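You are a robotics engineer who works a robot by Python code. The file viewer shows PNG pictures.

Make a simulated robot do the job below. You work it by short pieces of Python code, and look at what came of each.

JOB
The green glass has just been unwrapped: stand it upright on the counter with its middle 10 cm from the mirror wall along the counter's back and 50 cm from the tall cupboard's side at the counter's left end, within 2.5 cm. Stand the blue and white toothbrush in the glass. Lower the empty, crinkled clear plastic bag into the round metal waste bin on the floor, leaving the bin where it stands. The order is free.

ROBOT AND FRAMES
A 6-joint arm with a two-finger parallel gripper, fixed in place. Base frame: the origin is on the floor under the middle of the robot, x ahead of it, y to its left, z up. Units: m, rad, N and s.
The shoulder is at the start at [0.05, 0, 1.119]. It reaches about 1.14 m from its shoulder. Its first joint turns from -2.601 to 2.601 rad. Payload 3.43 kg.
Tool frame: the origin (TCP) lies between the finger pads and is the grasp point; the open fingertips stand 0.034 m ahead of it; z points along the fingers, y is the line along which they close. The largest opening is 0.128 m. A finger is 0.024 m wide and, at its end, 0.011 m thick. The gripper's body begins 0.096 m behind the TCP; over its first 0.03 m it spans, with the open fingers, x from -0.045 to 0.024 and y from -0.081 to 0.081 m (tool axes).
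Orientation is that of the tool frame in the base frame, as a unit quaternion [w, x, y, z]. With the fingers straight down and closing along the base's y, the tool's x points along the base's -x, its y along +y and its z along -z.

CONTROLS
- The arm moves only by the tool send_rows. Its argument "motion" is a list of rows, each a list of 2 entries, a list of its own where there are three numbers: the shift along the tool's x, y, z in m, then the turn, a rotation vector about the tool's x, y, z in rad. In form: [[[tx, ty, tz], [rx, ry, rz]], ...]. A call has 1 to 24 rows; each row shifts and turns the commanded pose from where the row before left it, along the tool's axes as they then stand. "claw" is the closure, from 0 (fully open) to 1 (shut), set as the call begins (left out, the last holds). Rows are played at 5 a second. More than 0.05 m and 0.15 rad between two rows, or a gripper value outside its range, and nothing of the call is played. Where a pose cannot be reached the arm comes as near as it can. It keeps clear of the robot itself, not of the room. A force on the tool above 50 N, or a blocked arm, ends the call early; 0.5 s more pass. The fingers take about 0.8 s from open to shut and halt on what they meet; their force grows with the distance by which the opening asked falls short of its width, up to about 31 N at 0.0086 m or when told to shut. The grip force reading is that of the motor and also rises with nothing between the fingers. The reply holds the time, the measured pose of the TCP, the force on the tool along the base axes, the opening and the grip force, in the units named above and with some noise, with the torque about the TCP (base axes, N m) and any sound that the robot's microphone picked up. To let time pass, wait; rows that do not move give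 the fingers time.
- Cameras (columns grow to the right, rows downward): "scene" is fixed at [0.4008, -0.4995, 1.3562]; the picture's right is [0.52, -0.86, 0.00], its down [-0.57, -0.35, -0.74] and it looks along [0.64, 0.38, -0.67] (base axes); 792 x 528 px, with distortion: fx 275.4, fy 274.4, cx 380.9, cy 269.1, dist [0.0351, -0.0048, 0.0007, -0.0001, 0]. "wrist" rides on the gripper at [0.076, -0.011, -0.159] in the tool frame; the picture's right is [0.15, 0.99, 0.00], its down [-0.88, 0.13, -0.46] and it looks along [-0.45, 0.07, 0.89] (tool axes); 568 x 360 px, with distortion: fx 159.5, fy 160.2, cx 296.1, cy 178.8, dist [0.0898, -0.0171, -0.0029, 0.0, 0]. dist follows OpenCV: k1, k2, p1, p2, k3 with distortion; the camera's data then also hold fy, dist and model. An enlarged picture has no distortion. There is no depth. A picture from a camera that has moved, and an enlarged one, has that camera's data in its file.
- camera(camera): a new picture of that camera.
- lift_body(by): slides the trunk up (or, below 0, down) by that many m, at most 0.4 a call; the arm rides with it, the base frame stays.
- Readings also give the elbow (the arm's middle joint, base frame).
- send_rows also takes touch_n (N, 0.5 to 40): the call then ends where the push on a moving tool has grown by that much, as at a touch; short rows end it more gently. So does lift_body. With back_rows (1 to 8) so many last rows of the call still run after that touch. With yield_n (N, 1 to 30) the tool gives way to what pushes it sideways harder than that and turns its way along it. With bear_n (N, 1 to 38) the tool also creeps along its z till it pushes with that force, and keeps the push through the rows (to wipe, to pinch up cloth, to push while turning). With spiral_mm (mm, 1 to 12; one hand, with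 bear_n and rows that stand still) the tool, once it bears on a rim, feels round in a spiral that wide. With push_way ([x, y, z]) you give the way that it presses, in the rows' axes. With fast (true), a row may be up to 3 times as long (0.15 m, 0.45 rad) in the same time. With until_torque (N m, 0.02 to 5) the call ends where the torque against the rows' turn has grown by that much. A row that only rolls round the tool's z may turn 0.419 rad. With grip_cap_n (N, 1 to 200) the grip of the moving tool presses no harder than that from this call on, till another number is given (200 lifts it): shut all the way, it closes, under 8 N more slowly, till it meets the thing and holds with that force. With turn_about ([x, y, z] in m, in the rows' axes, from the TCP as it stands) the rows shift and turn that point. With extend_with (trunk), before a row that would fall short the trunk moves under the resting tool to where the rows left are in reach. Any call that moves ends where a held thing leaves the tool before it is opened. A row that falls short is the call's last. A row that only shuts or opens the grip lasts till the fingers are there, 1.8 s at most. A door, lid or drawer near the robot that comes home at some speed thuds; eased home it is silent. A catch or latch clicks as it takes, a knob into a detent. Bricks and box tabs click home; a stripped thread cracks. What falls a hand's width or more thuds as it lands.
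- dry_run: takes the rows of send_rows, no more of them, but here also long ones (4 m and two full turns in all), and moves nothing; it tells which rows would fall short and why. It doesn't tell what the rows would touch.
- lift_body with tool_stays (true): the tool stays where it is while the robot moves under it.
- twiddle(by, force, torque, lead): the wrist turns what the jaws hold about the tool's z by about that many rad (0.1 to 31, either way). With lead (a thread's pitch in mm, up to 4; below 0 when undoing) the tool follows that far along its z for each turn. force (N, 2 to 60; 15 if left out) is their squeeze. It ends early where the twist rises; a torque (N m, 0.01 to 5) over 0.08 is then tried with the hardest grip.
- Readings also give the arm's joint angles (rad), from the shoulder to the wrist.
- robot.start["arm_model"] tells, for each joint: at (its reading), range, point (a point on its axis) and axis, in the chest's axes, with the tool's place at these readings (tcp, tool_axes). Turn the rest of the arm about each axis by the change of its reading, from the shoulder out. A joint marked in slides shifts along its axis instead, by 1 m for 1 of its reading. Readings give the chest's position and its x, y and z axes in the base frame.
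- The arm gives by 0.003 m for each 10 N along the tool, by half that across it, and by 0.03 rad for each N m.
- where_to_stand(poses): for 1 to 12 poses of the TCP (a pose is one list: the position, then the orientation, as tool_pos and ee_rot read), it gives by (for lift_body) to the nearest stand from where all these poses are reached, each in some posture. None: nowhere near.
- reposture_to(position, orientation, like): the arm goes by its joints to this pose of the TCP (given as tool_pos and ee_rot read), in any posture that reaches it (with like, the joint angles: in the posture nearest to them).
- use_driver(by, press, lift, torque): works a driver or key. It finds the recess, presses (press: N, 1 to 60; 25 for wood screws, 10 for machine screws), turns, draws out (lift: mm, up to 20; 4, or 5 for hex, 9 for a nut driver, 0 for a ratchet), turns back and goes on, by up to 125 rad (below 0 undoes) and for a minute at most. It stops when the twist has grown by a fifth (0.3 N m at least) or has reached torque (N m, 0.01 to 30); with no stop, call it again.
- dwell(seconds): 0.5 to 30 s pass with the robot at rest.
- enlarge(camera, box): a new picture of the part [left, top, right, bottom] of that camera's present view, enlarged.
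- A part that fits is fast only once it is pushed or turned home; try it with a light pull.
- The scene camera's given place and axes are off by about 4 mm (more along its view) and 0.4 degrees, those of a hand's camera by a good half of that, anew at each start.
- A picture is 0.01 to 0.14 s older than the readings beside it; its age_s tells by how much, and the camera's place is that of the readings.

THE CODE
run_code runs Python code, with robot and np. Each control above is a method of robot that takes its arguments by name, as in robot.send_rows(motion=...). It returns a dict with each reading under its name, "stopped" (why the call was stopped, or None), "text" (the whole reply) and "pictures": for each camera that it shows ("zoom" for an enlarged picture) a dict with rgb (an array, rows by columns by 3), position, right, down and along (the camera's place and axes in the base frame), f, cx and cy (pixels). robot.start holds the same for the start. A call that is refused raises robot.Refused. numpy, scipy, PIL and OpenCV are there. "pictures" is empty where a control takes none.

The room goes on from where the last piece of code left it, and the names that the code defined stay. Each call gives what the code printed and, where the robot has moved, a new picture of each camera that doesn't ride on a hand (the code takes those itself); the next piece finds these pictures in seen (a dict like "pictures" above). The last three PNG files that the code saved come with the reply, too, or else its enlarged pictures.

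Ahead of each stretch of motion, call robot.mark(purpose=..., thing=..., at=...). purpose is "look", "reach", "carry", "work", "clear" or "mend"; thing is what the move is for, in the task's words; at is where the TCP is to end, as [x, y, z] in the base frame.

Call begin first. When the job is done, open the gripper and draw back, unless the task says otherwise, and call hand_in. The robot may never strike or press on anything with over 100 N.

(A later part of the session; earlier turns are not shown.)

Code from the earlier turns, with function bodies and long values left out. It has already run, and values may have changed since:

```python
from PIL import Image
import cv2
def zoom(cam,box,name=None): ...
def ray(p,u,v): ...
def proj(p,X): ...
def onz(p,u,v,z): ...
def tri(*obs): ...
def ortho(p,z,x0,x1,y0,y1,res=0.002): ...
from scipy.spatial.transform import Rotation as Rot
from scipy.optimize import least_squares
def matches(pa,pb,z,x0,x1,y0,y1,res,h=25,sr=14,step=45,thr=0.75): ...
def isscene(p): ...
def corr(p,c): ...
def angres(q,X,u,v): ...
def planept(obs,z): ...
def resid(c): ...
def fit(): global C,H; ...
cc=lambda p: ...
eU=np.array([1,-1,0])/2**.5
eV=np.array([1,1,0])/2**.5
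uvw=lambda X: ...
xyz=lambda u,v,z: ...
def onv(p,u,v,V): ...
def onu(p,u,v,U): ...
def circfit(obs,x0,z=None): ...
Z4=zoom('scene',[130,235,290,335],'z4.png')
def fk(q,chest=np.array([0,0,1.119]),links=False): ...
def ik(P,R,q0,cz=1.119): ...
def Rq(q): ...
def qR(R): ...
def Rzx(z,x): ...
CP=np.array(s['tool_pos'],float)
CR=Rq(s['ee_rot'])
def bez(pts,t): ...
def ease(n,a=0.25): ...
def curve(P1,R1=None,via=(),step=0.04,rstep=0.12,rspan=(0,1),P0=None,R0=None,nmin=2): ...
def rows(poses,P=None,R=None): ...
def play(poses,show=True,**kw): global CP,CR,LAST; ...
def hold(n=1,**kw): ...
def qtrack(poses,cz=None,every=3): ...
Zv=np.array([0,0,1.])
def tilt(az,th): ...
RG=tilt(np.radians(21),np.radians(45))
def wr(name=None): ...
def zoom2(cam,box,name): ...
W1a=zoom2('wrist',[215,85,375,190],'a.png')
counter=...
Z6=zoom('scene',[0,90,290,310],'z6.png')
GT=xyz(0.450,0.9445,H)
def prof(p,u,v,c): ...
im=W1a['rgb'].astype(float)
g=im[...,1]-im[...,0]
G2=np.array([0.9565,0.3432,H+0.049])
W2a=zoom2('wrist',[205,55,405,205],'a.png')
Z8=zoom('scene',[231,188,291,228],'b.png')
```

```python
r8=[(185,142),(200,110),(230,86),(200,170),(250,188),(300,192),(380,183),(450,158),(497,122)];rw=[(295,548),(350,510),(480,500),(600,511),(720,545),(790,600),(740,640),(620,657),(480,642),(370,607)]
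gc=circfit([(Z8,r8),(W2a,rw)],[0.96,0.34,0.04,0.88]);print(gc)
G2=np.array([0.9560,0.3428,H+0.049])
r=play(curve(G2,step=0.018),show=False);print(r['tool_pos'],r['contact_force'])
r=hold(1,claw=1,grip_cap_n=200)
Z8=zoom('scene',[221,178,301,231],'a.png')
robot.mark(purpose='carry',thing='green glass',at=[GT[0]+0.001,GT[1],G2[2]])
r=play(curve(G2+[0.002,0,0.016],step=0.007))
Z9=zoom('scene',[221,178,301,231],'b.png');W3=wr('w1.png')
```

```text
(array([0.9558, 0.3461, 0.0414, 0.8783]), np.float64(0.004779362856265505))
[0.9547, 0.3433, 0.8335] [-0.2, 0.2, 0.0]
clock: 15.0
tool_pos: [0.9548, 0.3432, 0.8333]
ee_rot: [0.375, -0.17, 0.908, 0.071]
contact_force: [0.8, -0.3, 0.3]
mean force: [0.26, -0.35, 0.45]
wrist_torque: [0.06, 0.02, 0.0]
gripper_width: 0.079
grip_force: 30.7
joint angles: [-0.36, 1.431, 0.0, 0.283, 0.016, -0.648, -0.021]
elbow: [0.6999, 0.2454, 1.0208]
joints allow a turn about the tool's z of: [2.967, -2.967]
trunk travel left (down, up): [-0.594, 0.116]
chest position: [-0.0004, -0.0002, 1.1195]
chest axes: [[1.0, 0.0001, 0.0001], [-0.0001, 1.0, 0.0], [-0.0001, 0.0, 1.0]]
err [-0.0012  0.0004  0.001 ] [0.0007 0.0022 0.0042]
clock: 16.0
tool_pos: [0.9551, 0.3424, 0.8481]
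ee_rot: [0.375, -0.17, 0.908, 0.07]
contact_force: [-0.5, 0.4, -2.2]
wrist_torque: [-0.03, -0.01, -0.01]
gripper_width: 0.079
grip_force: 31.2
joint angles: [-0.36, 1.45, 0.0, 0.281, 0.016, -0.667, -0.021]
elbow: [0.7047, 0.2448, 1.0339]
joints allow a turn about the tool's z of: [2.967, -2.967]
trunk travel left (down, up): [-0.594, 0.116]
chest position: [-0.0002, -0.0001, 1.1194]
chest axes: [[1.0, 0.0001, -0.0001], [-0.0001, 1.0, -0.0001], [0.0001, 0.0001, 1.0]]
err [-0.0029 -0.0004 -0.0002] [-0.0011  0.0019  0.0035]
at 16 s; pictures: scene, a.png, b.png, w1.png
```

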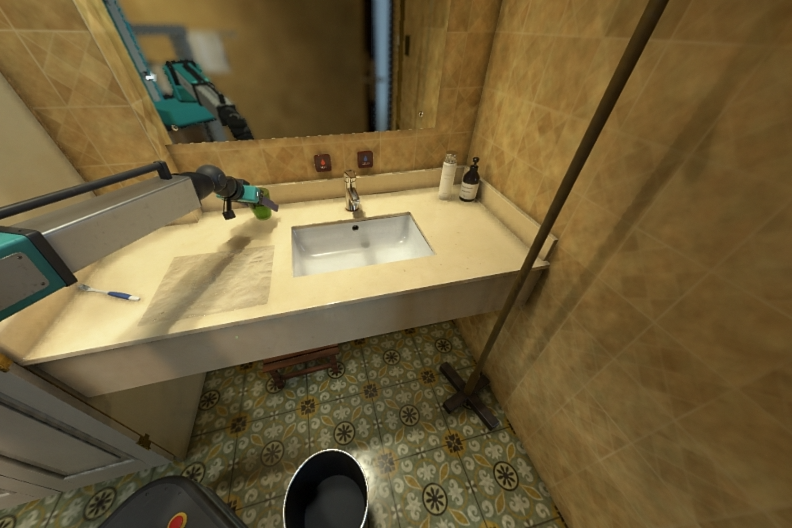

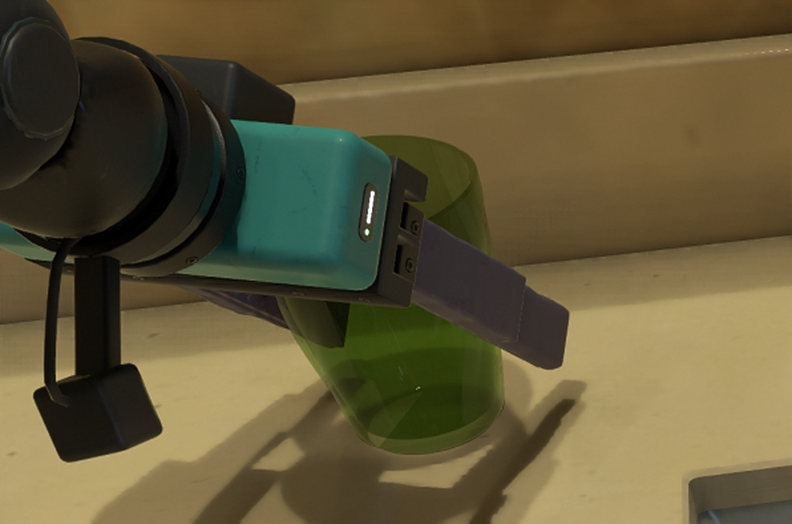

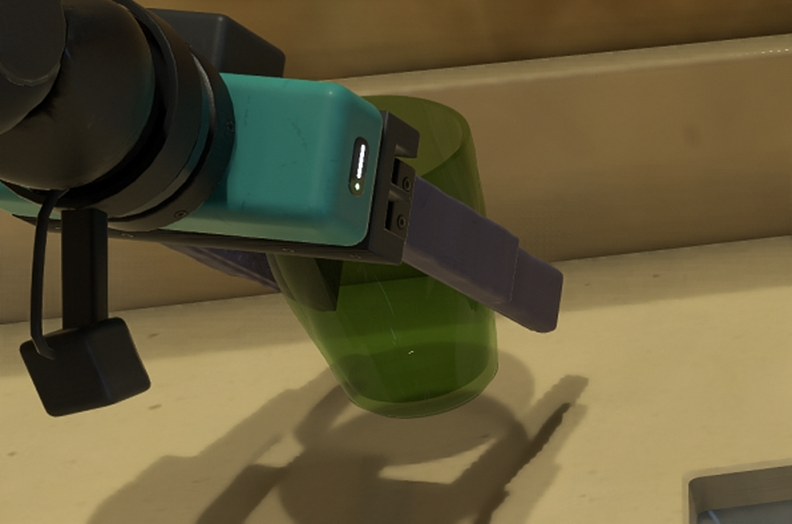

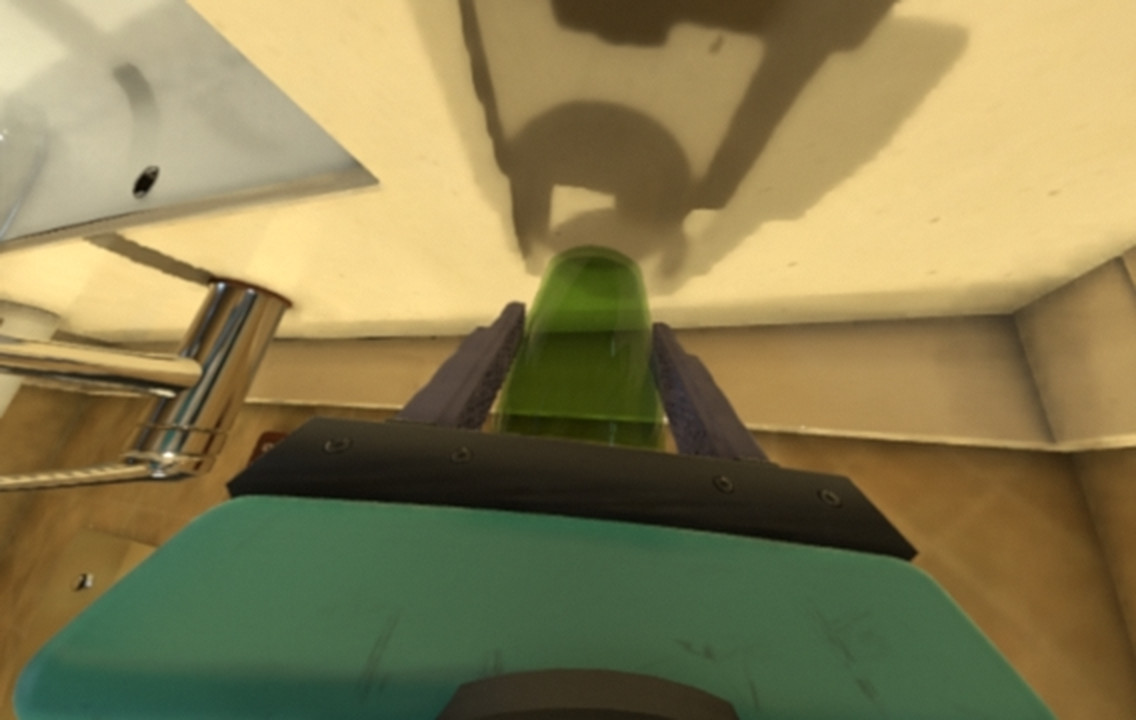

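```python
T2=np.array([GT[0]+0.0005,GT[1],G2[2]-0.005])
pth=curve(T2,via=[CP+[0.018,0.004,0.003],T2+[0,0,0.024],T2+[0,0,0.014]],step=0.006)
r=play(pth,touch_n=3)
Z9=zoom('scene',[221,178,301,231],'b.png');W3=wr('w1.png')
```

```text
clock: 18.7
tool_pos: [0.9868, 0.3502, 0.8344]
ee_rot: [0.375, -0.171, 0.908, 0.071]
contact_force: [-0.6, -0.2, -1.6]
wrist_torque: [0.02, 0.02, -0.04]
gripper_width: 0.079
grip_force: 30.6
joint angles: [-0.354, 1.436, 0.0, 0.314, 0.021, -0.653, -0.03]
elbow: [0.7332, 0.2528, 1.0198]
joints allow a turn about the tool's z of: [2.967, -2.967]
trunk travel left (down, up): [-0.594, 0.116]
chest position: [-0.0003, -0.0001, 1.1194]
chest axes: [[1.0, 0.0001, 0.0], [-0.0001, 1.0, -0.0001], [0.0, 0.0001, 1.0]]
stopped in row 10: the force on the tool changed by as much as was asked; the commanded pose now lies on the row's line, as far along as the tool got
err [0. 0. 0.] [0. 0. 0.]
at 19 s; pictures: scene, b.png, w1.png
```

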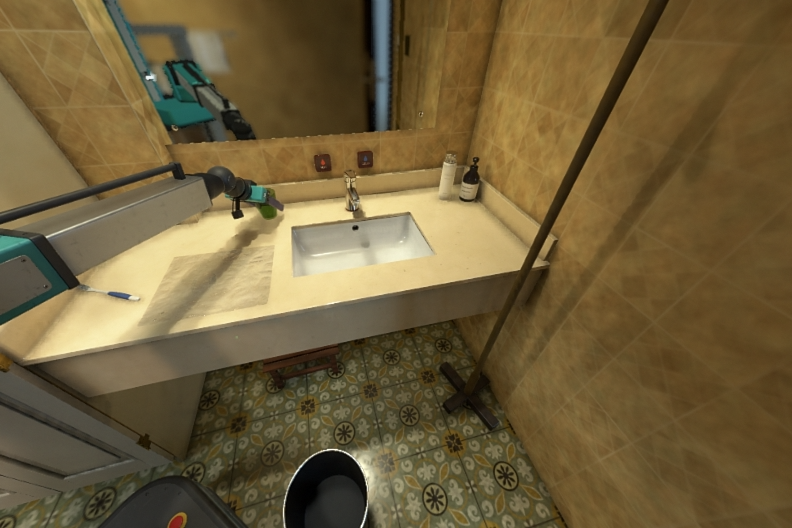

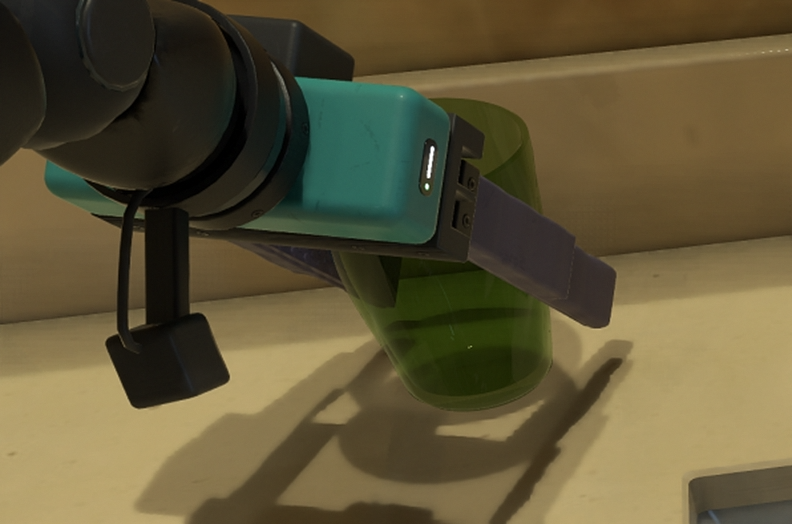

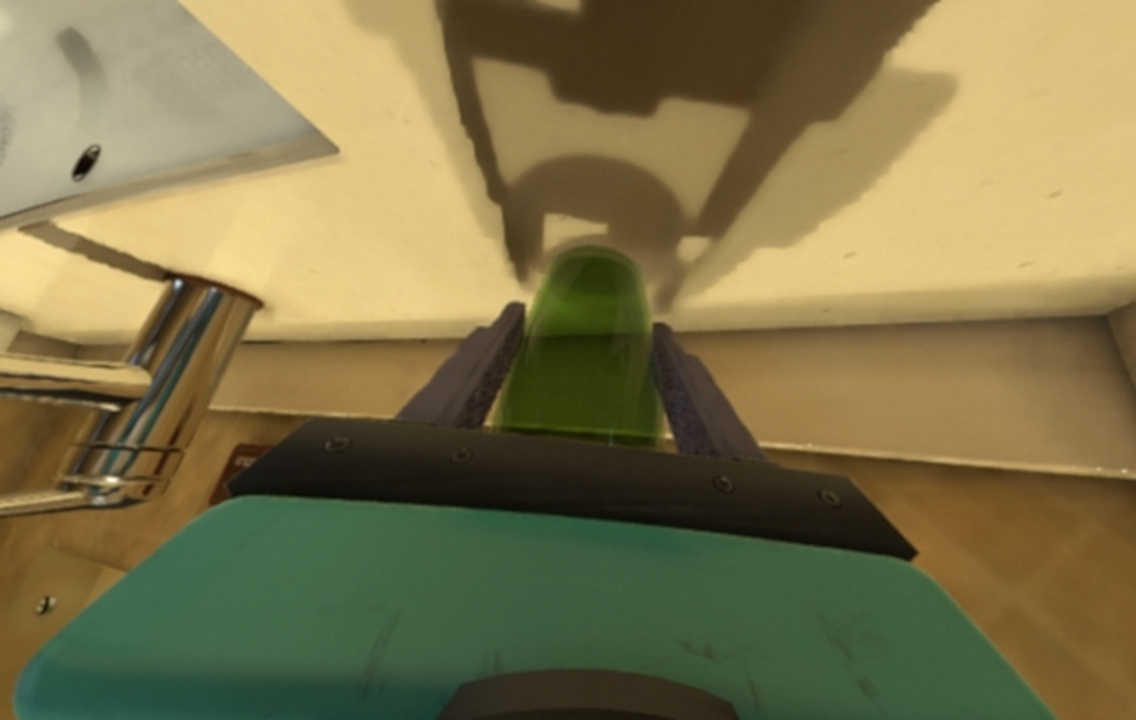

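```python
CR=RG.copy();CP=np.array([T2[0],T2[1],0.8338])
robot.mark(purpose='clear',thing='green glass',at=(CP-0.13*RG[:,2]).tolist())
r=hold(1,claw=0.1)
sh=np.array([0.0495,-0.0004,1.1187]);el=np.array([0.6001,0.214,1.1085]);ax=(el-sh)/np.linalg.norm(el-sh);sd=np.cross(ax,Zv);sd/=np.linalg.norm(sd);up=np.cross(sd,ax)
for nm,t,b in(('inner',(348,180),(395,257)),('outer',(88,279),(197,403))):
    f=least_squares(lambda x:np.r_[proj(cc(Z6),sh+x[0]*ax+x[1]*sd+x[2]*up)-t,proj(cc(Z6),sh+x[0]*ax+x[1]*sd-x[2]*up)-b],[0.5,0.05,0.05]);print(nm,f.x,f.fun,np.linalg.norm(el-sh))
Zt2=zoom('scene',[68,268,148,321],'zt.png')
Zh=zoom('scene',[185,150,305,230],'zh.png')
```

```text
clock: 19.7
tool_pos: [0.9863, 0.3481, 0.8332]
ee_rot: [0.375, -0.171, 0.908, 0.071]
contact_force: [0.9, 0.0, 0.9]
mean force: [0.02, -0.15, -0.59]
wrist_torque: [0.02, -0.01, 0.0]
gripper_width: 0.1149
grip_force: 0.1
joint angles: [-0.354, 1.436, 0.0, 0.312, 0.021, -0.653, -0.03]
elbow: [0.7308, 0.2527, 1.0207]
joints allow a turn about the tool's z of: [2.967, -2.967]
trunk travel left (down, up): [-0.594, 0.116]
chest position: [-0.0004, -0.0002, 1.1195]
chest axes: [[1.0, 0.0001, 0.0], [-0.0001, 1.0, 0.0], [0.0, 0.0, 1.0]]
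err [-0.0003 -0.0016 -0.0006] [-0.0001  0.0021  0.0061]
inner [0.5872 0.0345 0.0342] [ 0.7421 -0.433  -0.8045  0.4694] 0.590958340325272
outer [0.3998 0.0442 0.0453] [-1.8547  1.7428  2.1397 -2.0106] 0.590958340325272
at 20 s; pictures: scene, zt.png, zh.png
```

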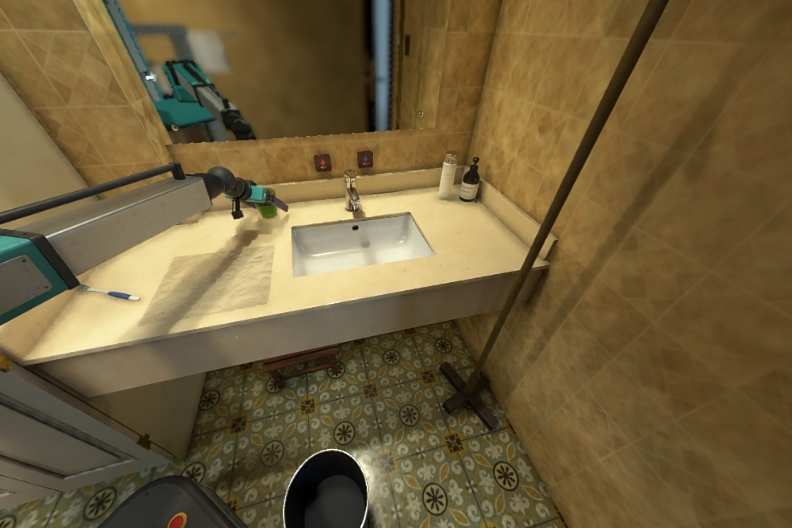

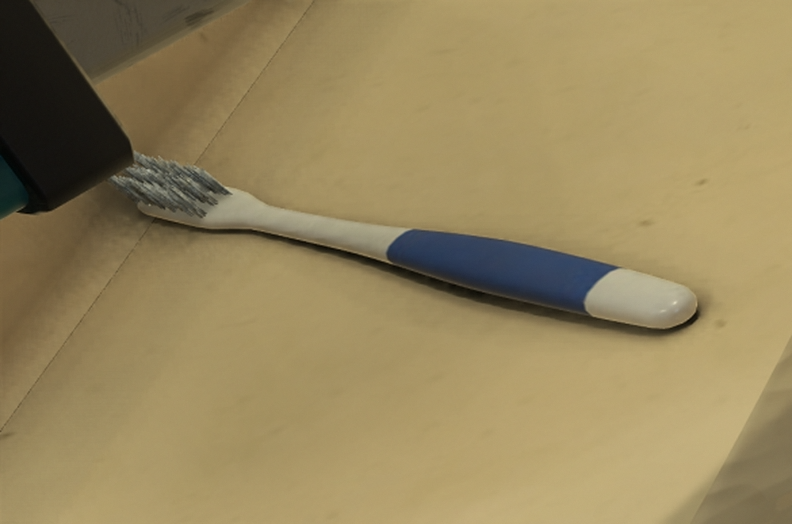

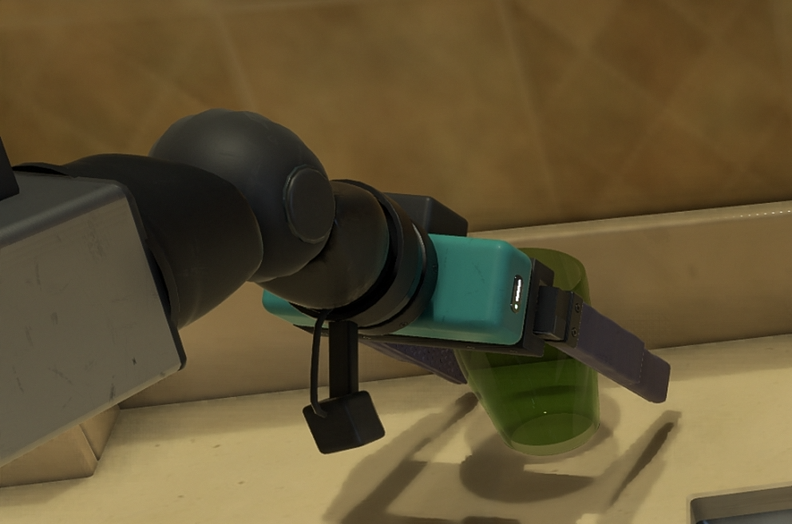

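```python
B={}
for n,o,dz in(('tip',(Zt2,140,203),0.004),('neck0',(Zt2,262,217),0.005),('blue0',(Zt2,397,246),0.006),('mid',(Zt2,500,267),0.008),('blue1',(Zt2,602,292),0.008),('end',(Zt2,697,306),0.008)):
    X=onz(cc(o[0]),*o[1:],H+dz);B[n]=X;print(n,X,uvw(X))
e=B['end']-B['tip'];print(np.linalg.norm(e));e[2]=0;e/=np.linalg.norm(e);print(e)
# hand model points
def boxpts(x,y,z): return [[a,b,c] for a in x for b in y for c in z]
HAND=np.array(boxpts((-0.026,0.026),(-0.083,0.083),(-0.096,-0.145))+boxpts((-0.055,0),(-0.035,0.035),(-0.10,-0.15))+boxpts((0.055,0.105),(-0.03,0.01),(-0.14,-0.19))+boxpts((-0.04,0.04),(-0.04,0.04),(-0.15,-0.28)))
Pm=np.array(r['tool_pos']);Rm=Rq(r['ee_rot'])
im=Zh['rgb'].copy()
for k,col in enumerate([(255,0,0),(0,255,0),(0,0,255),(255,255,0)]):
    pts=proj(cc(Zh),Pm+HAND[8*k:8*k+8]@Rm.T).astype(int)
    for i in range(8):
        for b in(1,2,4):
            if i&b==0: cv2.line(im,tuple(map(int,pts[i])),tuple(map(int,pts[i|b])),col,1)
Image.fromarray(im).save('a.png')
lean=np.radians(8)
RB=Rzx(-np.sin(lean)*e-np.cos(lean)*Zv,e)
d=0.113
gp=B['end']-d*e;gp[2]=H+0.0015+0.012*np.sin(lean)
PB=gp-0.034*RB[:,2];PB0=PB-0.075*RB[:,2]
path=curve(PB0,RB,via=[CP-0.2*RG[:,2],PB0-0.14*RB[:,2]+[0.08,-0.03,0]],step=0.04,rstep=0.14,rspan=(0.15,0.95))
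print(len(path));qtrack(path,every=2)
def clear(path,gl=None,w=0.115):
    F=np.array(boxpts((-0.012,0.012),(-w/2-0.011,w/2+0.011),(0.034,0)))
    for i,(p,R) in enumerate(path):
        X=p+np.vstack([HAND,F])@R.T
        print(i,uvw(p),'cupboard %.3f'%((X@eU).min()+0.051),'counter %.3f'%(X[:,2].min()-H),'ang %.0f'%np.degrees(Rot.from_matrix(R@CR.T).magnitude()))
clear(path+[(PB,RB)])
print(robot.dry_run(motion=rows(path[:24]))['text'])
```

```text
tip [0.4444 0.4865 0.7873] [-0.0298  0.6582  0.7873]
neck0 [0.4594 0.4491 0.7883] [0.0073 0.6424 0.7883]
blue0 [0.4734 0.4026 0.7893] [0.0501 0.6194 0.7893]
mid [0.4838 0.3663 0.7913] [0.0831 0.6012 0.7913]
blue1 [0.4935 0.3325 0.7913] [0.1138 0.584  0.7913]
end [0.5041 0.305  0.7913] [0.1407 0.5721 0.7913]
0.19113574356969107
[ 0.3124 -0.95    0.    ]
21
0 [0.9826 0.3482 0.838 ] [-0.3555  1.4403  0.      0.3085  0.0129 -0.6549 -0.0181] 0.0
2 [0.9507 0.3391 0.8671] [-0.3588  1.4713  0.      0.2723  0.0088 -0.6859 -0.0123] 0.0
4 [0.8917 0.3306 0.9072] [-0.3663  1.5237  0.      0.2153  0.0434 -0.7624 -0.093 ] 0.0
6 [0.8281 0.3286 0.9378] [-0.3684  1.5825  0.      0.1703  0.1371 -0.9063 -0.3329] 0.0
8 [0.7684 0.3312 0.9576] [-0.3789  1.6339  0.      0.1398  0.196  -1.0692 -0.5574] 0.0
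10 [0.7107 0.3369 0.9694] [-0.4036  1.6752  0.      0.1186  0.219  -1.233  -0.7528] 0.0
12 [0.6526 0.3455 0.9737] [-0.4469  1.7033  0.      0.1018  0.2137 -1.3845 -0.922 ] 0.0
14 [0.5924 0.3577 0.9683] [-0.5124  1.7122  0.      0.0854  0.1882 -1.5104 -1.0653] 0.0
16 [0.5307 0.3745 0.9471] [-0.6005  1.6889  0.      0.0678  0.1529 -1.5881 -1.1717] 0.0
18 [0.4866 0.3913 0.9122] [-0.6762  1.6337  0.      0.0545  0.1307 -1.5843 -1.2074] 0.0
20 [0.4735 0.3979 0.8944] [-0.6998  1.6031  0.      0.0478  0.1295 -1.5509 -1.188 ] 0.0
0 [0.4486 0.941  0.838 ] cupboard 0.371 counter 0.022 ang 0
1 [0.4429 0.9298 0.8497] cupboard 0.365 counter 0.034 ang 0
2 [0.4325 0.912  0.8671] cupboard 0.355 counter 0.051 ang 0
3 [0.4167 0.8893 0.8874] cupboard 0.339 counter 0.072 ang 0
4 [0.3967 0.8643 0.9072] cupboard 0.327 counter 0.090 ang 4
5 [0.3752 0.8403 0.924 ] cupboard 0.312 counter 0.104 ang 10
6 [0.3532 0.818  0.9378] cupboard 0.298 counter 0.116 ang 16
7 [0.3312 0.7971 0.9488] cupboard 0.284 counter 0.125 ang 23
8 [0.3092 0.7775 0.9576] cupboard 0.267 counter 0.132 ang 30
9 [0.2869 0.7588 0.9644] cupboard 0.250 counter 0.137 ang 38
10 [0.2643 0.7407 0.9694] cupboard 0.231 counter 0.142 ang 45
11 [0.2411 0.7231 0.9726] cupboard 0.213 counter 0.145 ang 52
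12 [0.2172 0.7058 0.9737] cupboard 0.193 counter 0.146 ang 59
13 [0.1922 0.6887 0.9725] cupboard 0.173 counter 0.146 ang 67
14 [0.166  0.6718 0.9683] cupboard 0.153 counter 0.143 ang 74
15 [0.1384 0.6553 0.9602] cupboard 0.130 counter 0.137 ang 80
16 [0.1104 0.6401 0.9471] cupboard 0.107 counter 0.126 ang 86
17 [0.0857 0.6282 0.9299] cupboard 0.085 counter 0.110 ang 91
18 [0.0674 0.6208 0.9122] cupboard 0.066 counter 0.094 ang 93
19 [0.0568 0.6172 0.8992] cupboard 0.056 counter 0.081 ang 93
20 [0.0534 0.6162 0.8944] cupboard 0.052 counter 0.076 ang 93
21 [0.0441 0.6209 0.8202] cupboard 0.043 counter 0.001 ang 93
every row is in reach
at 20 s; pictures: scene, a.png
```

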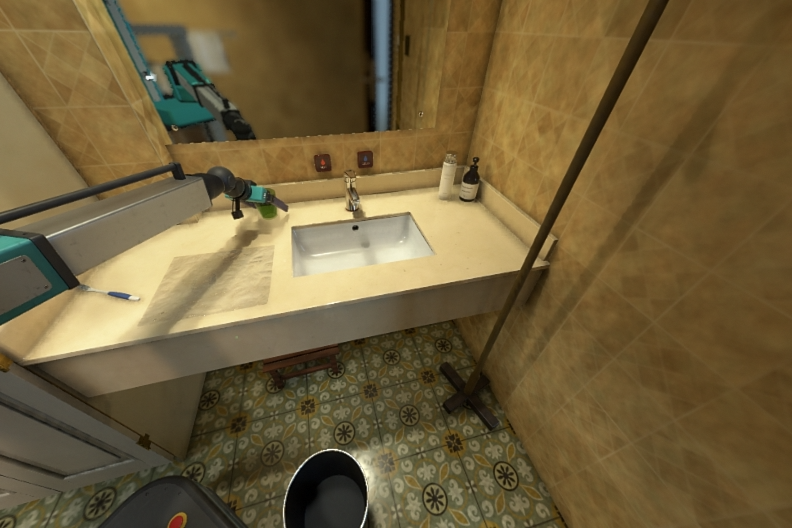

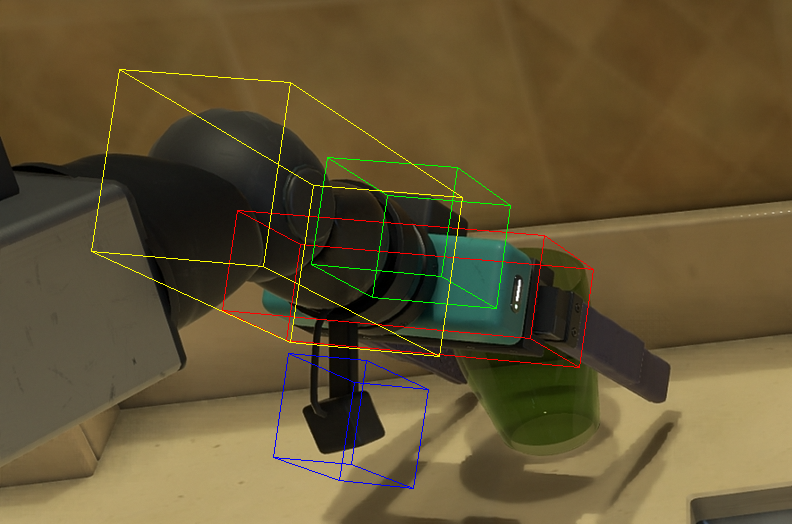

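```python
lean=np.radians(5)
RB=Rzx(-np.sin(lean)*e-np.cos(lean)*Zv,e)
gp=B['end']-d*e;gp[2]=H+0.0015+0.012*np.sin(lean)
PB=gp-0.034*RB[:,2];PB0=PB-0.075*RB[:,2]
path=curve(PB0,RB,via=[CP-0.2*RG[:,2],PB0-0.14*RB[:,2]+[0.08,-0.03,0]],step=0.04,rstep=0.14,rspan=(0.16,0.95))
print(max(np.linalg.norm(x[1]) for x in rows(path)))
robot.mark(purpose='reach',thing='blue and white toothbrush',at=PB.tolist())
r=play(path)
W4=wr('w1.png')
W4a=zoom2('wrist',[190,40,410,220],'a.png')
Z9=zoom('scene',[226,178,306,231],'b.png')
```

```text
0.12322461838162524
clock: 24.6
tool_pos: [0.4712, 0.403, 0.893]
ee_rot: [-0.029, 0.809, -0.586, -0.034]
contact_force: [-0.2, 0.3, -0.1]
wrist_torque: [0.01, -0.01, 0.0]
gripper_width: 0.1149
grip_force: 0.0
joint angles: [-0.73, 1.604, 0.0, 0.052, 0.079, -1.564, -1.159]
elbow: [0.3983, 0.3155, 1.1332]
joints allow a turn about the tool's z of: [4.014, -1.745]
trunk travel left (down, up): [-0.594, 0.116]
chest position: [-0.0004, -0.0002, 1.1195]
chest axes: [[1.0, 0.0, 0.0001], [0.0, 1.0, 0.0], [-0.0001, 0.0, 1.0]]
err [-0.0005 -0.0003 -0.0014] [ 0.004  -0.0061 -0.001 ]
at 25 s; pictures: scene, w1.png, a.png, b.png
```

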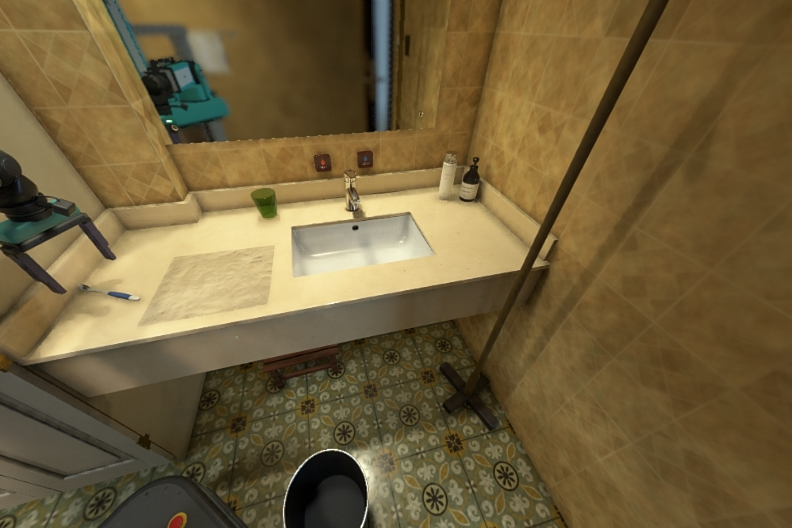

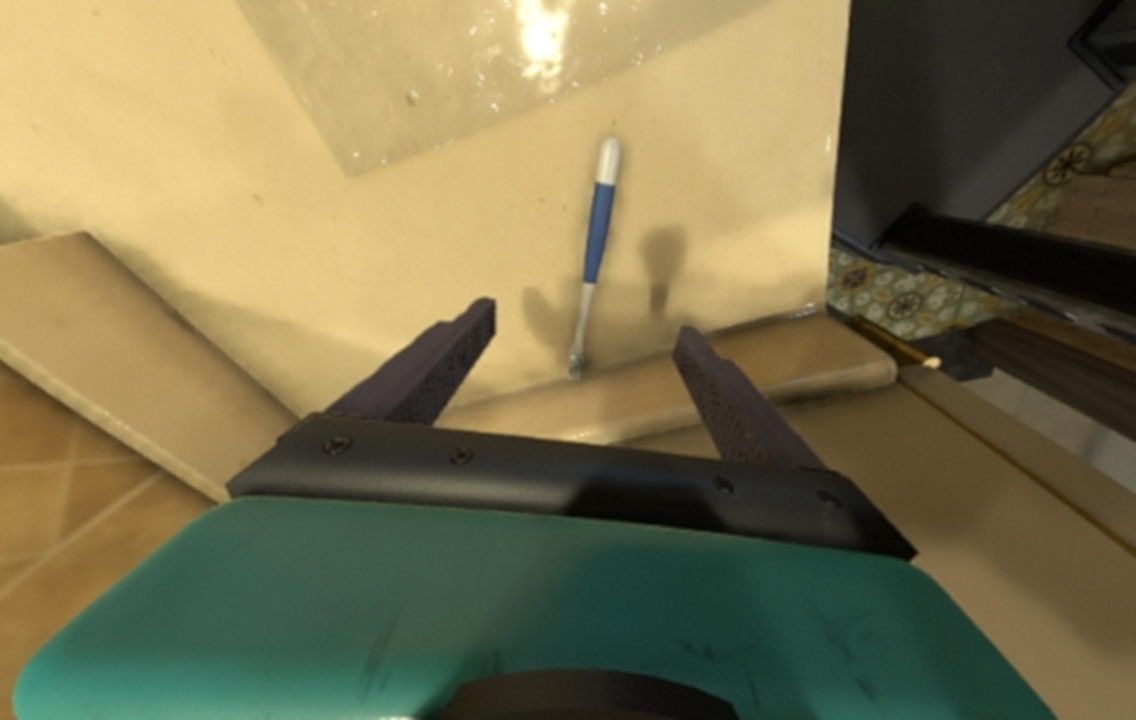

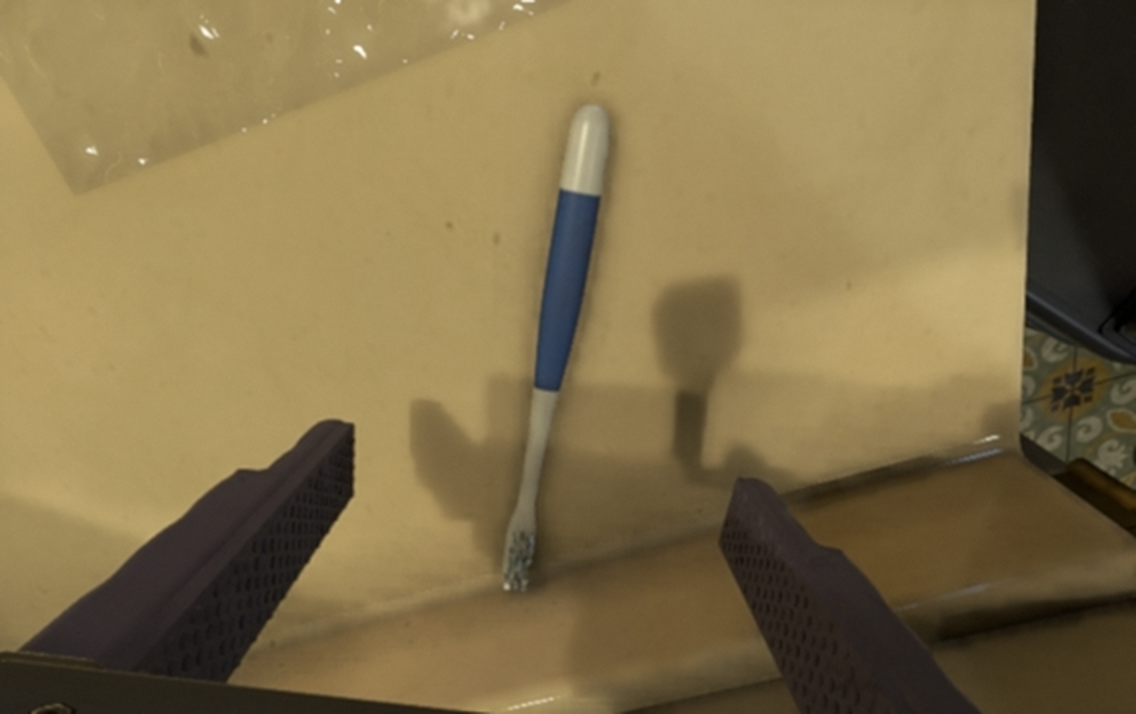

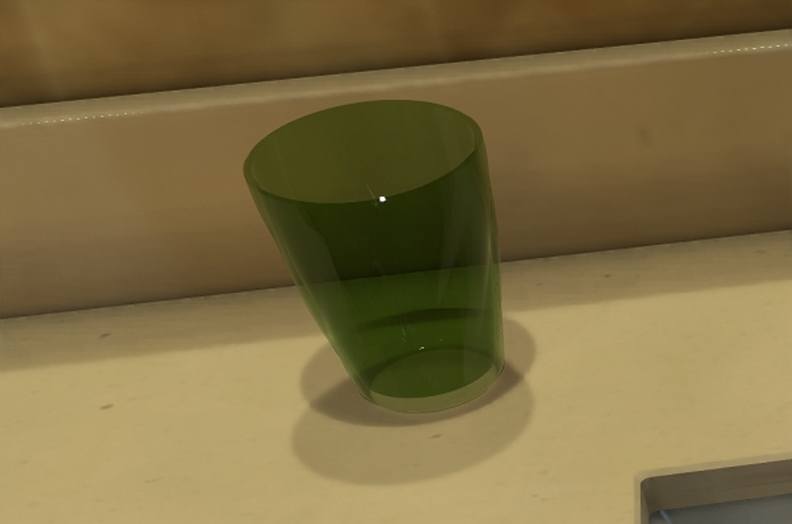

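```python
new=[[(Zt2,719,324),(W4a,596,78)],[(Zt2,645,223),(W4a,496,238)],[(Zt2,702,183),(W4a,449,226)],[(Z4,213,118),(W4a,75,194)]]
for obs in new: print(tri(*[(cc(p),u,v) for p,u,v in obs]))
counter+=new;fit()
for obs in new: print(tri(*[(cc(p),u,v) for p,u,v in obs]))
for n,a,b in(('end',(697,304),(594,104)),('blue1',(604,275),(580,192)),('blue0',(403,233),(546,389)),('neck0',(262,215),(528,494))):
    B[n]=tri((cc(Zt2),*a),(cc(W4a),*b))[0];print(n,tri((cc(Zt2),*a),(cc(W4a),*b)))
for uv in((542,415),(537,445),(528,494),(568,270),(594,104)): print(onz(cc(W4a),*uv,H+0.007))
print('neck width',np.linalg.norm(onz(cc(W4a),531,414,H+0.006)-onz(cc(W4a),553,417,H+0.006)))
print(gp,proj(cc(W4a),gp))
g1=circfit([(Z9,[(244,170),(262,138),(320,110),(390,100),(450,108),(484,135),(462,167),(382,199),(320,204),(262,192)])],[0.98,0.35,0.04],H+0.0985)
g2=circfit([(Z9,[(370,402),(390,410),(420,413),(455,406),(485,392),(503,370)])],[0.98,0.35,0.03],H)
print(g1,g2,uvw(np.r_[g1[0][:2],0]),uvw(np.r_[g2[0][:2],0]))
```

```text
(array([0.5051, 0.3039, 0.7837]), [0.0, 0.0])
(array([0.5146, 0.3611, 0.784 ]), [0.0, 0.0])
(array([0.5313, 0.3651, 0.7833]), [0.0001, 0.0001])
(array([0.6522, 0.4142, 0.7848]), [0.001, 0.001])
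[-0.0009  0.0044 -0.0008  0.0017  0.0018 -0.0013 -0.0018  0.004   0.0023
  0.0015 -0.0024  0.0014  0.7834] cost 22.3787159842473 315
[0.0017 0.0015 0.0014 0.0013 0.0014 0.0012 0.0018 0.0012 0.0012 0.0007
 0.0007 0.0008 0.0011]
(array([0.5051, 0.3038, 0.7833]), [0.0002, 0.0002])
(array([0.5146, 0.3611, 0.7836]), [0.0002, 0.0002])
(array([0.5314, 0.3652, 0.7828]), [0.0, 0.0])
(array([0.6524, 0.4143, 0.7846]), [0.0007, 0.0007])
end (array([0.5038, 0.3102, 0.788 ]), [0.0011, 0.0011])
blue1 (array([0.4958, 0.334 , 0.7942]), [0.0005, 0.0005])
blue0 (array([0.4757, 0.3998, 0.7933]), [0.0003, 0.0003])
neck0 (array([0.4603, 0.4467, 0.7894]), [0.0009, 0.0009])
[0.4717 0.4111 0.7904]
[0.4679 0.4237 0.7904]
[0.4614 0.4458 0.7904]
[0.4874 0.358  0.7904]
[0.5027 0.3104 0.7904]
neck width 0.008922284762621711
[0.4688 0.4124 0.7859] [547.5991 416.6535]
(array([0.9842, 0.3482, 0.0421]), np.float64(0.0009898056303376881)) (array([0.9861, 0.3509, 0.027 ]), np.float64(0.00042207946508915004)) [0.4497 0.9421 0.    ] [0.4492 0.9454 0.    ]
at 25 s; pictures: none, as the robot has not moved
```

```python
GC=np.array([0.9855,0.3497,H])
e=np.array([0.292,-0.956,0]);e/=np.linalg.norm(e)
RB=Rzx(-np.sin(lean)*e-np.cos(lean)*Zv,e)
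gp=np.array([0.4695,0.4185,H+0.0018+0.012*np.sin(lean)])
PB=gp-0.034*RB[:,2]
robot.mark(purpose='reach',thing='blue and white toothbrush',at=PB.tolist())
r=play(curve(PB,RB,step=0.017),claw=0.72)
W4b=zoom2('wrist',[220,60,380,220],'a.png')
Zt3=zoom('scene',[68,262,148,315],'zt.png')
```

```text
clock: 26.2
tool_pos: [0.4694, 0.415, 0.8201]
ee_rot: [-0.024, 0.803, -0.595, -0.035]
contact_force: [-0.1, 0.3, -0.3]
wrist_torque: [-0.02, 0.02, -0.02]
gripper_width: 0.0362
grip_force: 0.0
joint angles: [-0.747, 1.477, 0.0, 0.065, 0.079, -1.44, -1.127]
elbow: [0.4061, 0.3283, 1.0742]
joints allow a turn about the tool's z of: [4.014, -1.745]
trunk travel left (down, up): [-0.594, 0.116]
chest position: [-0.0004, -0.0001, 1.1195]
chest axes: [[1.0, 0.0, 0.0001], [0.0, 1.0, -0.0001], [-0.0001, 0.0001, 1.0]]
err [-0.001  -0.0007  0.    ] [-0.0032  0.0023 -0.0009]
at 26 s; pictures: scene, a.png, zt.png
```

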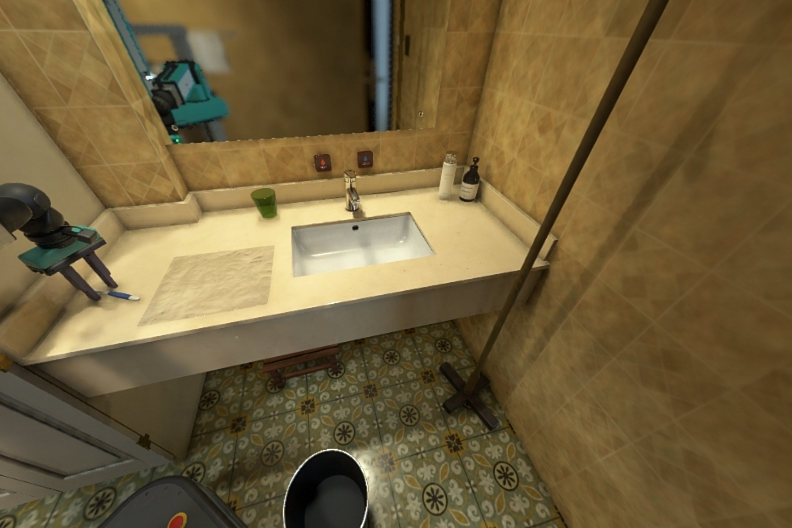

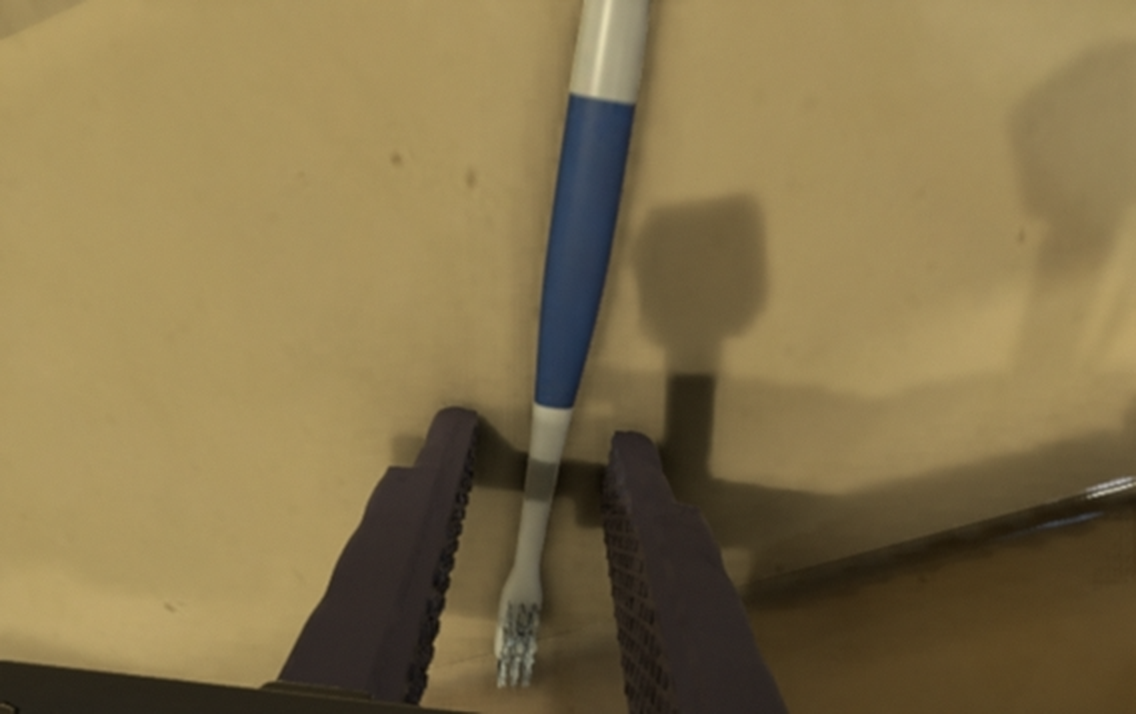

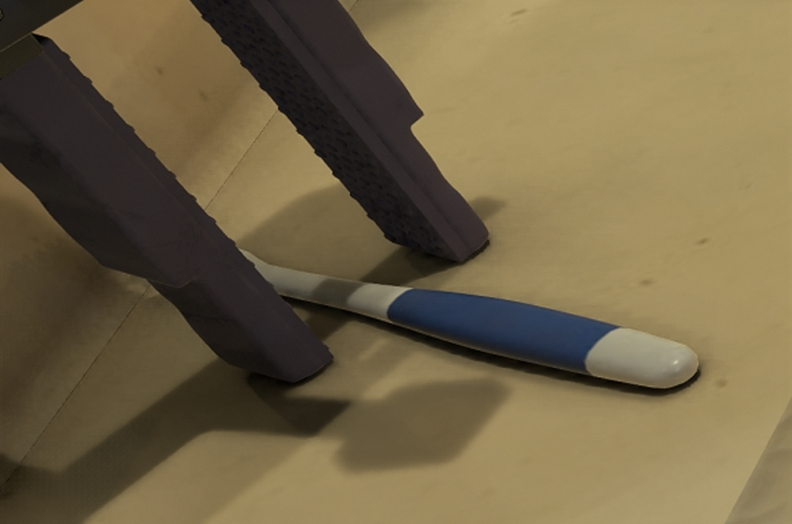

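```python
r=hold(1,claw=1)
W4b=zoom2('wrist',[205,40,395,220],'a.png')
Zt3=zoom('scene',[68,262,148,315],'zt.png')
Pm=np.array(r['tool_pos']);Rm=Rq(r['ee_rot'])
endT=Rm.T@(np.array([0.503,0.3095,H+0.007])-Pm);tipT=Rm.T@(np.array([0.4475,0.491,H+0.005])-Pm);endT[1]=tipT[1]=0;print(endT,tipT)
RI=tilt(np.radians(45),np.radians(73))
PI=GC-0.010*eV+[0,0,0.011]-RI@endT
PI0=GC+[0,0,0.135]-RI@endT
print(PI,PI0)
path=curve(PI0,RI,via=[CP+[0.01,-0.02,0.16],PI0+[-0.16,0,0.04]],step=0.04,rstep=0.12,rspan=(0.08,0.92))
print(len(path));qtrack(path+[(PI,RI)],every=1)
for p,R in path+[(PI,RI)]:
    X=p+HAND@R.T;print(uvw(p+R@endT-GC),uvw(p+R@tipT),'cup %.3f ctr %.3f'%((X@eU).min()+0.051,X[:,2].min()-H))
print(robot.dry_run(motion=rows((path+[(PI,RI)])[-24:]))['text'])
```

```text
clock: 27.2
tool_pos: [0.4693, 0.415, 0.82]
ee_rot: [-0.024, 0.803, -0.595, -0.035]
contact_force: [-0.1, -1.2, -0.4]
mean force: [-0.2, -0.11, -0.19]
wrist_torque: [0.0, 0.01, 0.01]
gripper_width: 0.0095
grip_force: 31.1
joint angles: [-0.747, 1.475, 0.0, 0.065, 0.079, -1.44, -1.127]
elbow: [0.4048, 0.3256, 1.0704]
joints allow a turn about the tool's z of: [4.014, -1.745]
trunk travel left (down, up): [-0.594, 0.116]
chest position: [-0.0004, -0.0001, 1.1195]
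chest axes: [[1.0, 0.0, 0.0001], [0.0, 1.0, -0.0001], [-0.0001, 0.0001, 1.0]]
err [-0.0011 -0.0007 -0.0001] [-0.0032  0.0023 -0.0009]
[0.1129 0.     0.0201] [-0.0761  0.      0.0382]
[0.9882 0.3524 0.9082] [0.9952 0.3594 1.0322]
23
0 [0.4708 0.415  0.8253] [-0.746   1.4861  0.      0.0635  0.0792 -1.4484 -1.1295] 0.0
1 [0.4735 0.413  0.8403] [-0.7403  1.5118  0.      0.063   0.0792 -1.4745 -1.1332] 0.0
2 [0.4817 0.4097 0.863 ] [-0.7267  1.5508  0.      0.066   0.0794 -1.5145 -1.1436] 0.0
3 [0.4976 0.4055 0.889 ] [-0.6954  1.5937  0.      0.0674  0.1006 -1.5278 -1.1459] 0.0
4 [0.5201 0.4009 0.9141] [-0.6521  1.6326  0.      0.0703  0.1366 -1.5189 -1.1431] 0.0
5 [0.5461 0.3965 0.9357] [-0.6046  1.6624  0.      0.0747  0.1818 -1.4921 -1.1362] 0.0
6 [0.5727 0.3926 0.9535] [-0.5583  1.6825  0.      0.0796  0.2319 -1.452  -1.1257] 0.0
7 [0.5994 0.389  0.9684] [-0.5148  1.6945  0.      0.0846  0.2849 -1.4022 -1.113 ] 0.0
8 [0.6259 0.3857 0.9812] [-0.4747  1.7     0.      0.0898  0.34   -1.3449 -1.0991] 0.0
9 [0.6524 0.3827 0.9923] [-0.4382  1.6999  0.      0.0953  0.3964 -1.2817 -1.085 ] 0.0
10 [0.6789 0.3798 1.0019] [-0.4054  1.6952  0.      0.1014  0.4539 -1.2134 -1.0714] 0.0
11 [0.7057 0.3771 1.0105] [-0.3765  1.6866  0.      0.1082  0.5126 -1.1411 -1.0592] 0.0
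12 [0.7329 0.3745 1.0181] [-0.3514  1.6747  0.      0.1163  0.5727 -1.0655 -1.0493] 0.0
13 [0.7609 0.372  1.0247] [-0.3299  1.6602  0.      0.1259  0.6346 -0.9876 -1.0424] 0.0
14 [0.7898 0.3696 1.0305] [-0.3119  1.6437  0.      0.1375  0.6991 -0.9085 -1.0396] 0.0
15 [0.8201 0.3673 1.0352] [-0.297   1.6258  0.      0.1518  0.7668 -0.8296 -1.0424] 0.0
16 [0.8521 0.3651 1.0389] [-0.2848  1.6073  0.      0.1693  0.8384 -0.7531 -1.0523] 0.0
17 [0.8861 0.363  1.0411] [-0.2745  1.5888  0.      0.1907  0.9135 -0.6825 -1.0707] 0.0
18 [0.9201 0.3613 1.0413] [-0.2659  1.5721  0.      0.2149  0.9855 -0.6253 -1.0964] 0.0
19 [0.9509 0.3602 1.0395] [-0.2581  1.56    0.      0.2397  1.0387 -0.5926 -1.1223] 0.0
20 [0.975  0.3596 1.0364] [-0.2495  1.5563  0.      0.2629  1.0497 -0.5981 -1.1357] 0.0
21 [0.9901 0.3594 1.0334] [-0.2446  1.5528  0.      0.2776  1.0576 -0.6007 -1.1452] 0.0
22 [0.9952 0.3594 1.0322] [-0.2431  1.5514  0.      0.2825  1.0604 -0.6013 -1.1488] 0.0
23 [0.9882 0.3524 0.9082] [-0.2365  1.3968  0.      0.286   1.285  -0.5469 -1.4164] 0.0
[-0.3124 -0.3697  0.012 ] [-0.0304  0.6635  0.7939] cup 0.033 ctr 0.135
[-0.3091 -0.3692  0.027 ] [-0.0271  0.664   0.8089] cup 0.037 ctr 0.150
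[-0.301  -0.3658  0.0497] [-0.019   0.6675  0.8315] cup 0.045 ctr 0.173
[-0.2888 -0.3593  0.0722] [-0.0042  0.6786  0.8601] cup 0.061 ctr 0.196
[-0.2732 -0.349   0.0916] [0.0161 0.6958 0.8894] cup 0.081 ctr 0.217
[-0.2565 -0.336   0.1064] [0.0393 0.7161 0.9165] cup 0.102 ctr 0.233
[-0.2404 -0.3217  0.1169] [0.0634 0.7371 0.9404] cup 0.123 ctr 0.244
[-0.2251 -0.3063  0.1243] [0.0879 0.758  0.9619] cup 0.143 ctr 0.253
[-0.2107 -0.2899  0.1296] [0.1127 0.7784 0.9815] cup 0.163 ctr 0.259
[-0.1968 -0.2723  0.1335] [0.1378 0.7982 0.9996] cup 0.182 ctr 0.263
[-0.1833 -0.2537  0.1364] [0.1634 0.8174 1.0164] cup 0.201 ctr 0.265
[-0.1698 -0.2338  0.1386] [0.1896 0.8361 1.032 ] cup 0.220 ctr 0.260
[-0.1561 -0.2125  0.1404] [0.2163 0.8543 1.0464] cup 0.238 ctr 0.253
[-0.1419 -0.1899  0.1419] [0.2438 0.8722 1.0596] cup 0.257 ctr 0.246
[-0.1269 -0.1657  0.1433] [0.272  0.89   1.0716] cup 0.277 ctr 0.238
[-0.1106 -0.14    0.1445] [0.3012 0.9081 1.0821] cup 0.297 ctr 0.229
[-0.0927 -0.1126  0.1454] [0.3314 0.9268 1.0909] cup 0.319 ctr 0.221
[-0.0728 -0.0837  0.1456] [0.3625 0.9466 1.0975] cup 0.341 ctr 0.212
[-0.0519 -0.0553  0.1447] [0.3923 0.9668 1.1011] cup 0.365 ctr 0.204
[-0.0319 -0.0308  0.1423] [0.4177 0.9858 1.1011] cup 0.386 ctr 0.197
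[-0.0144 -0.0142  0.1392] [0.4352 1.0025 1.098 ] cup 0.403 ctr 0.194
[-0.0036 -0.0036  0.1362] [0.446 1.013 1.095] cup 0.414 ctr 0.191
[-0.    -0.     0.135] [0.4496 1.0167 1.0938] cup 0.418 ctr 0.189
[-0.    -0.01   0.011] [0.4496 1.0067 0.9698] cup 0.418 ctr 0.065
every row is in reach
at 27 s; pictures: scene, a.png, zt.png
```

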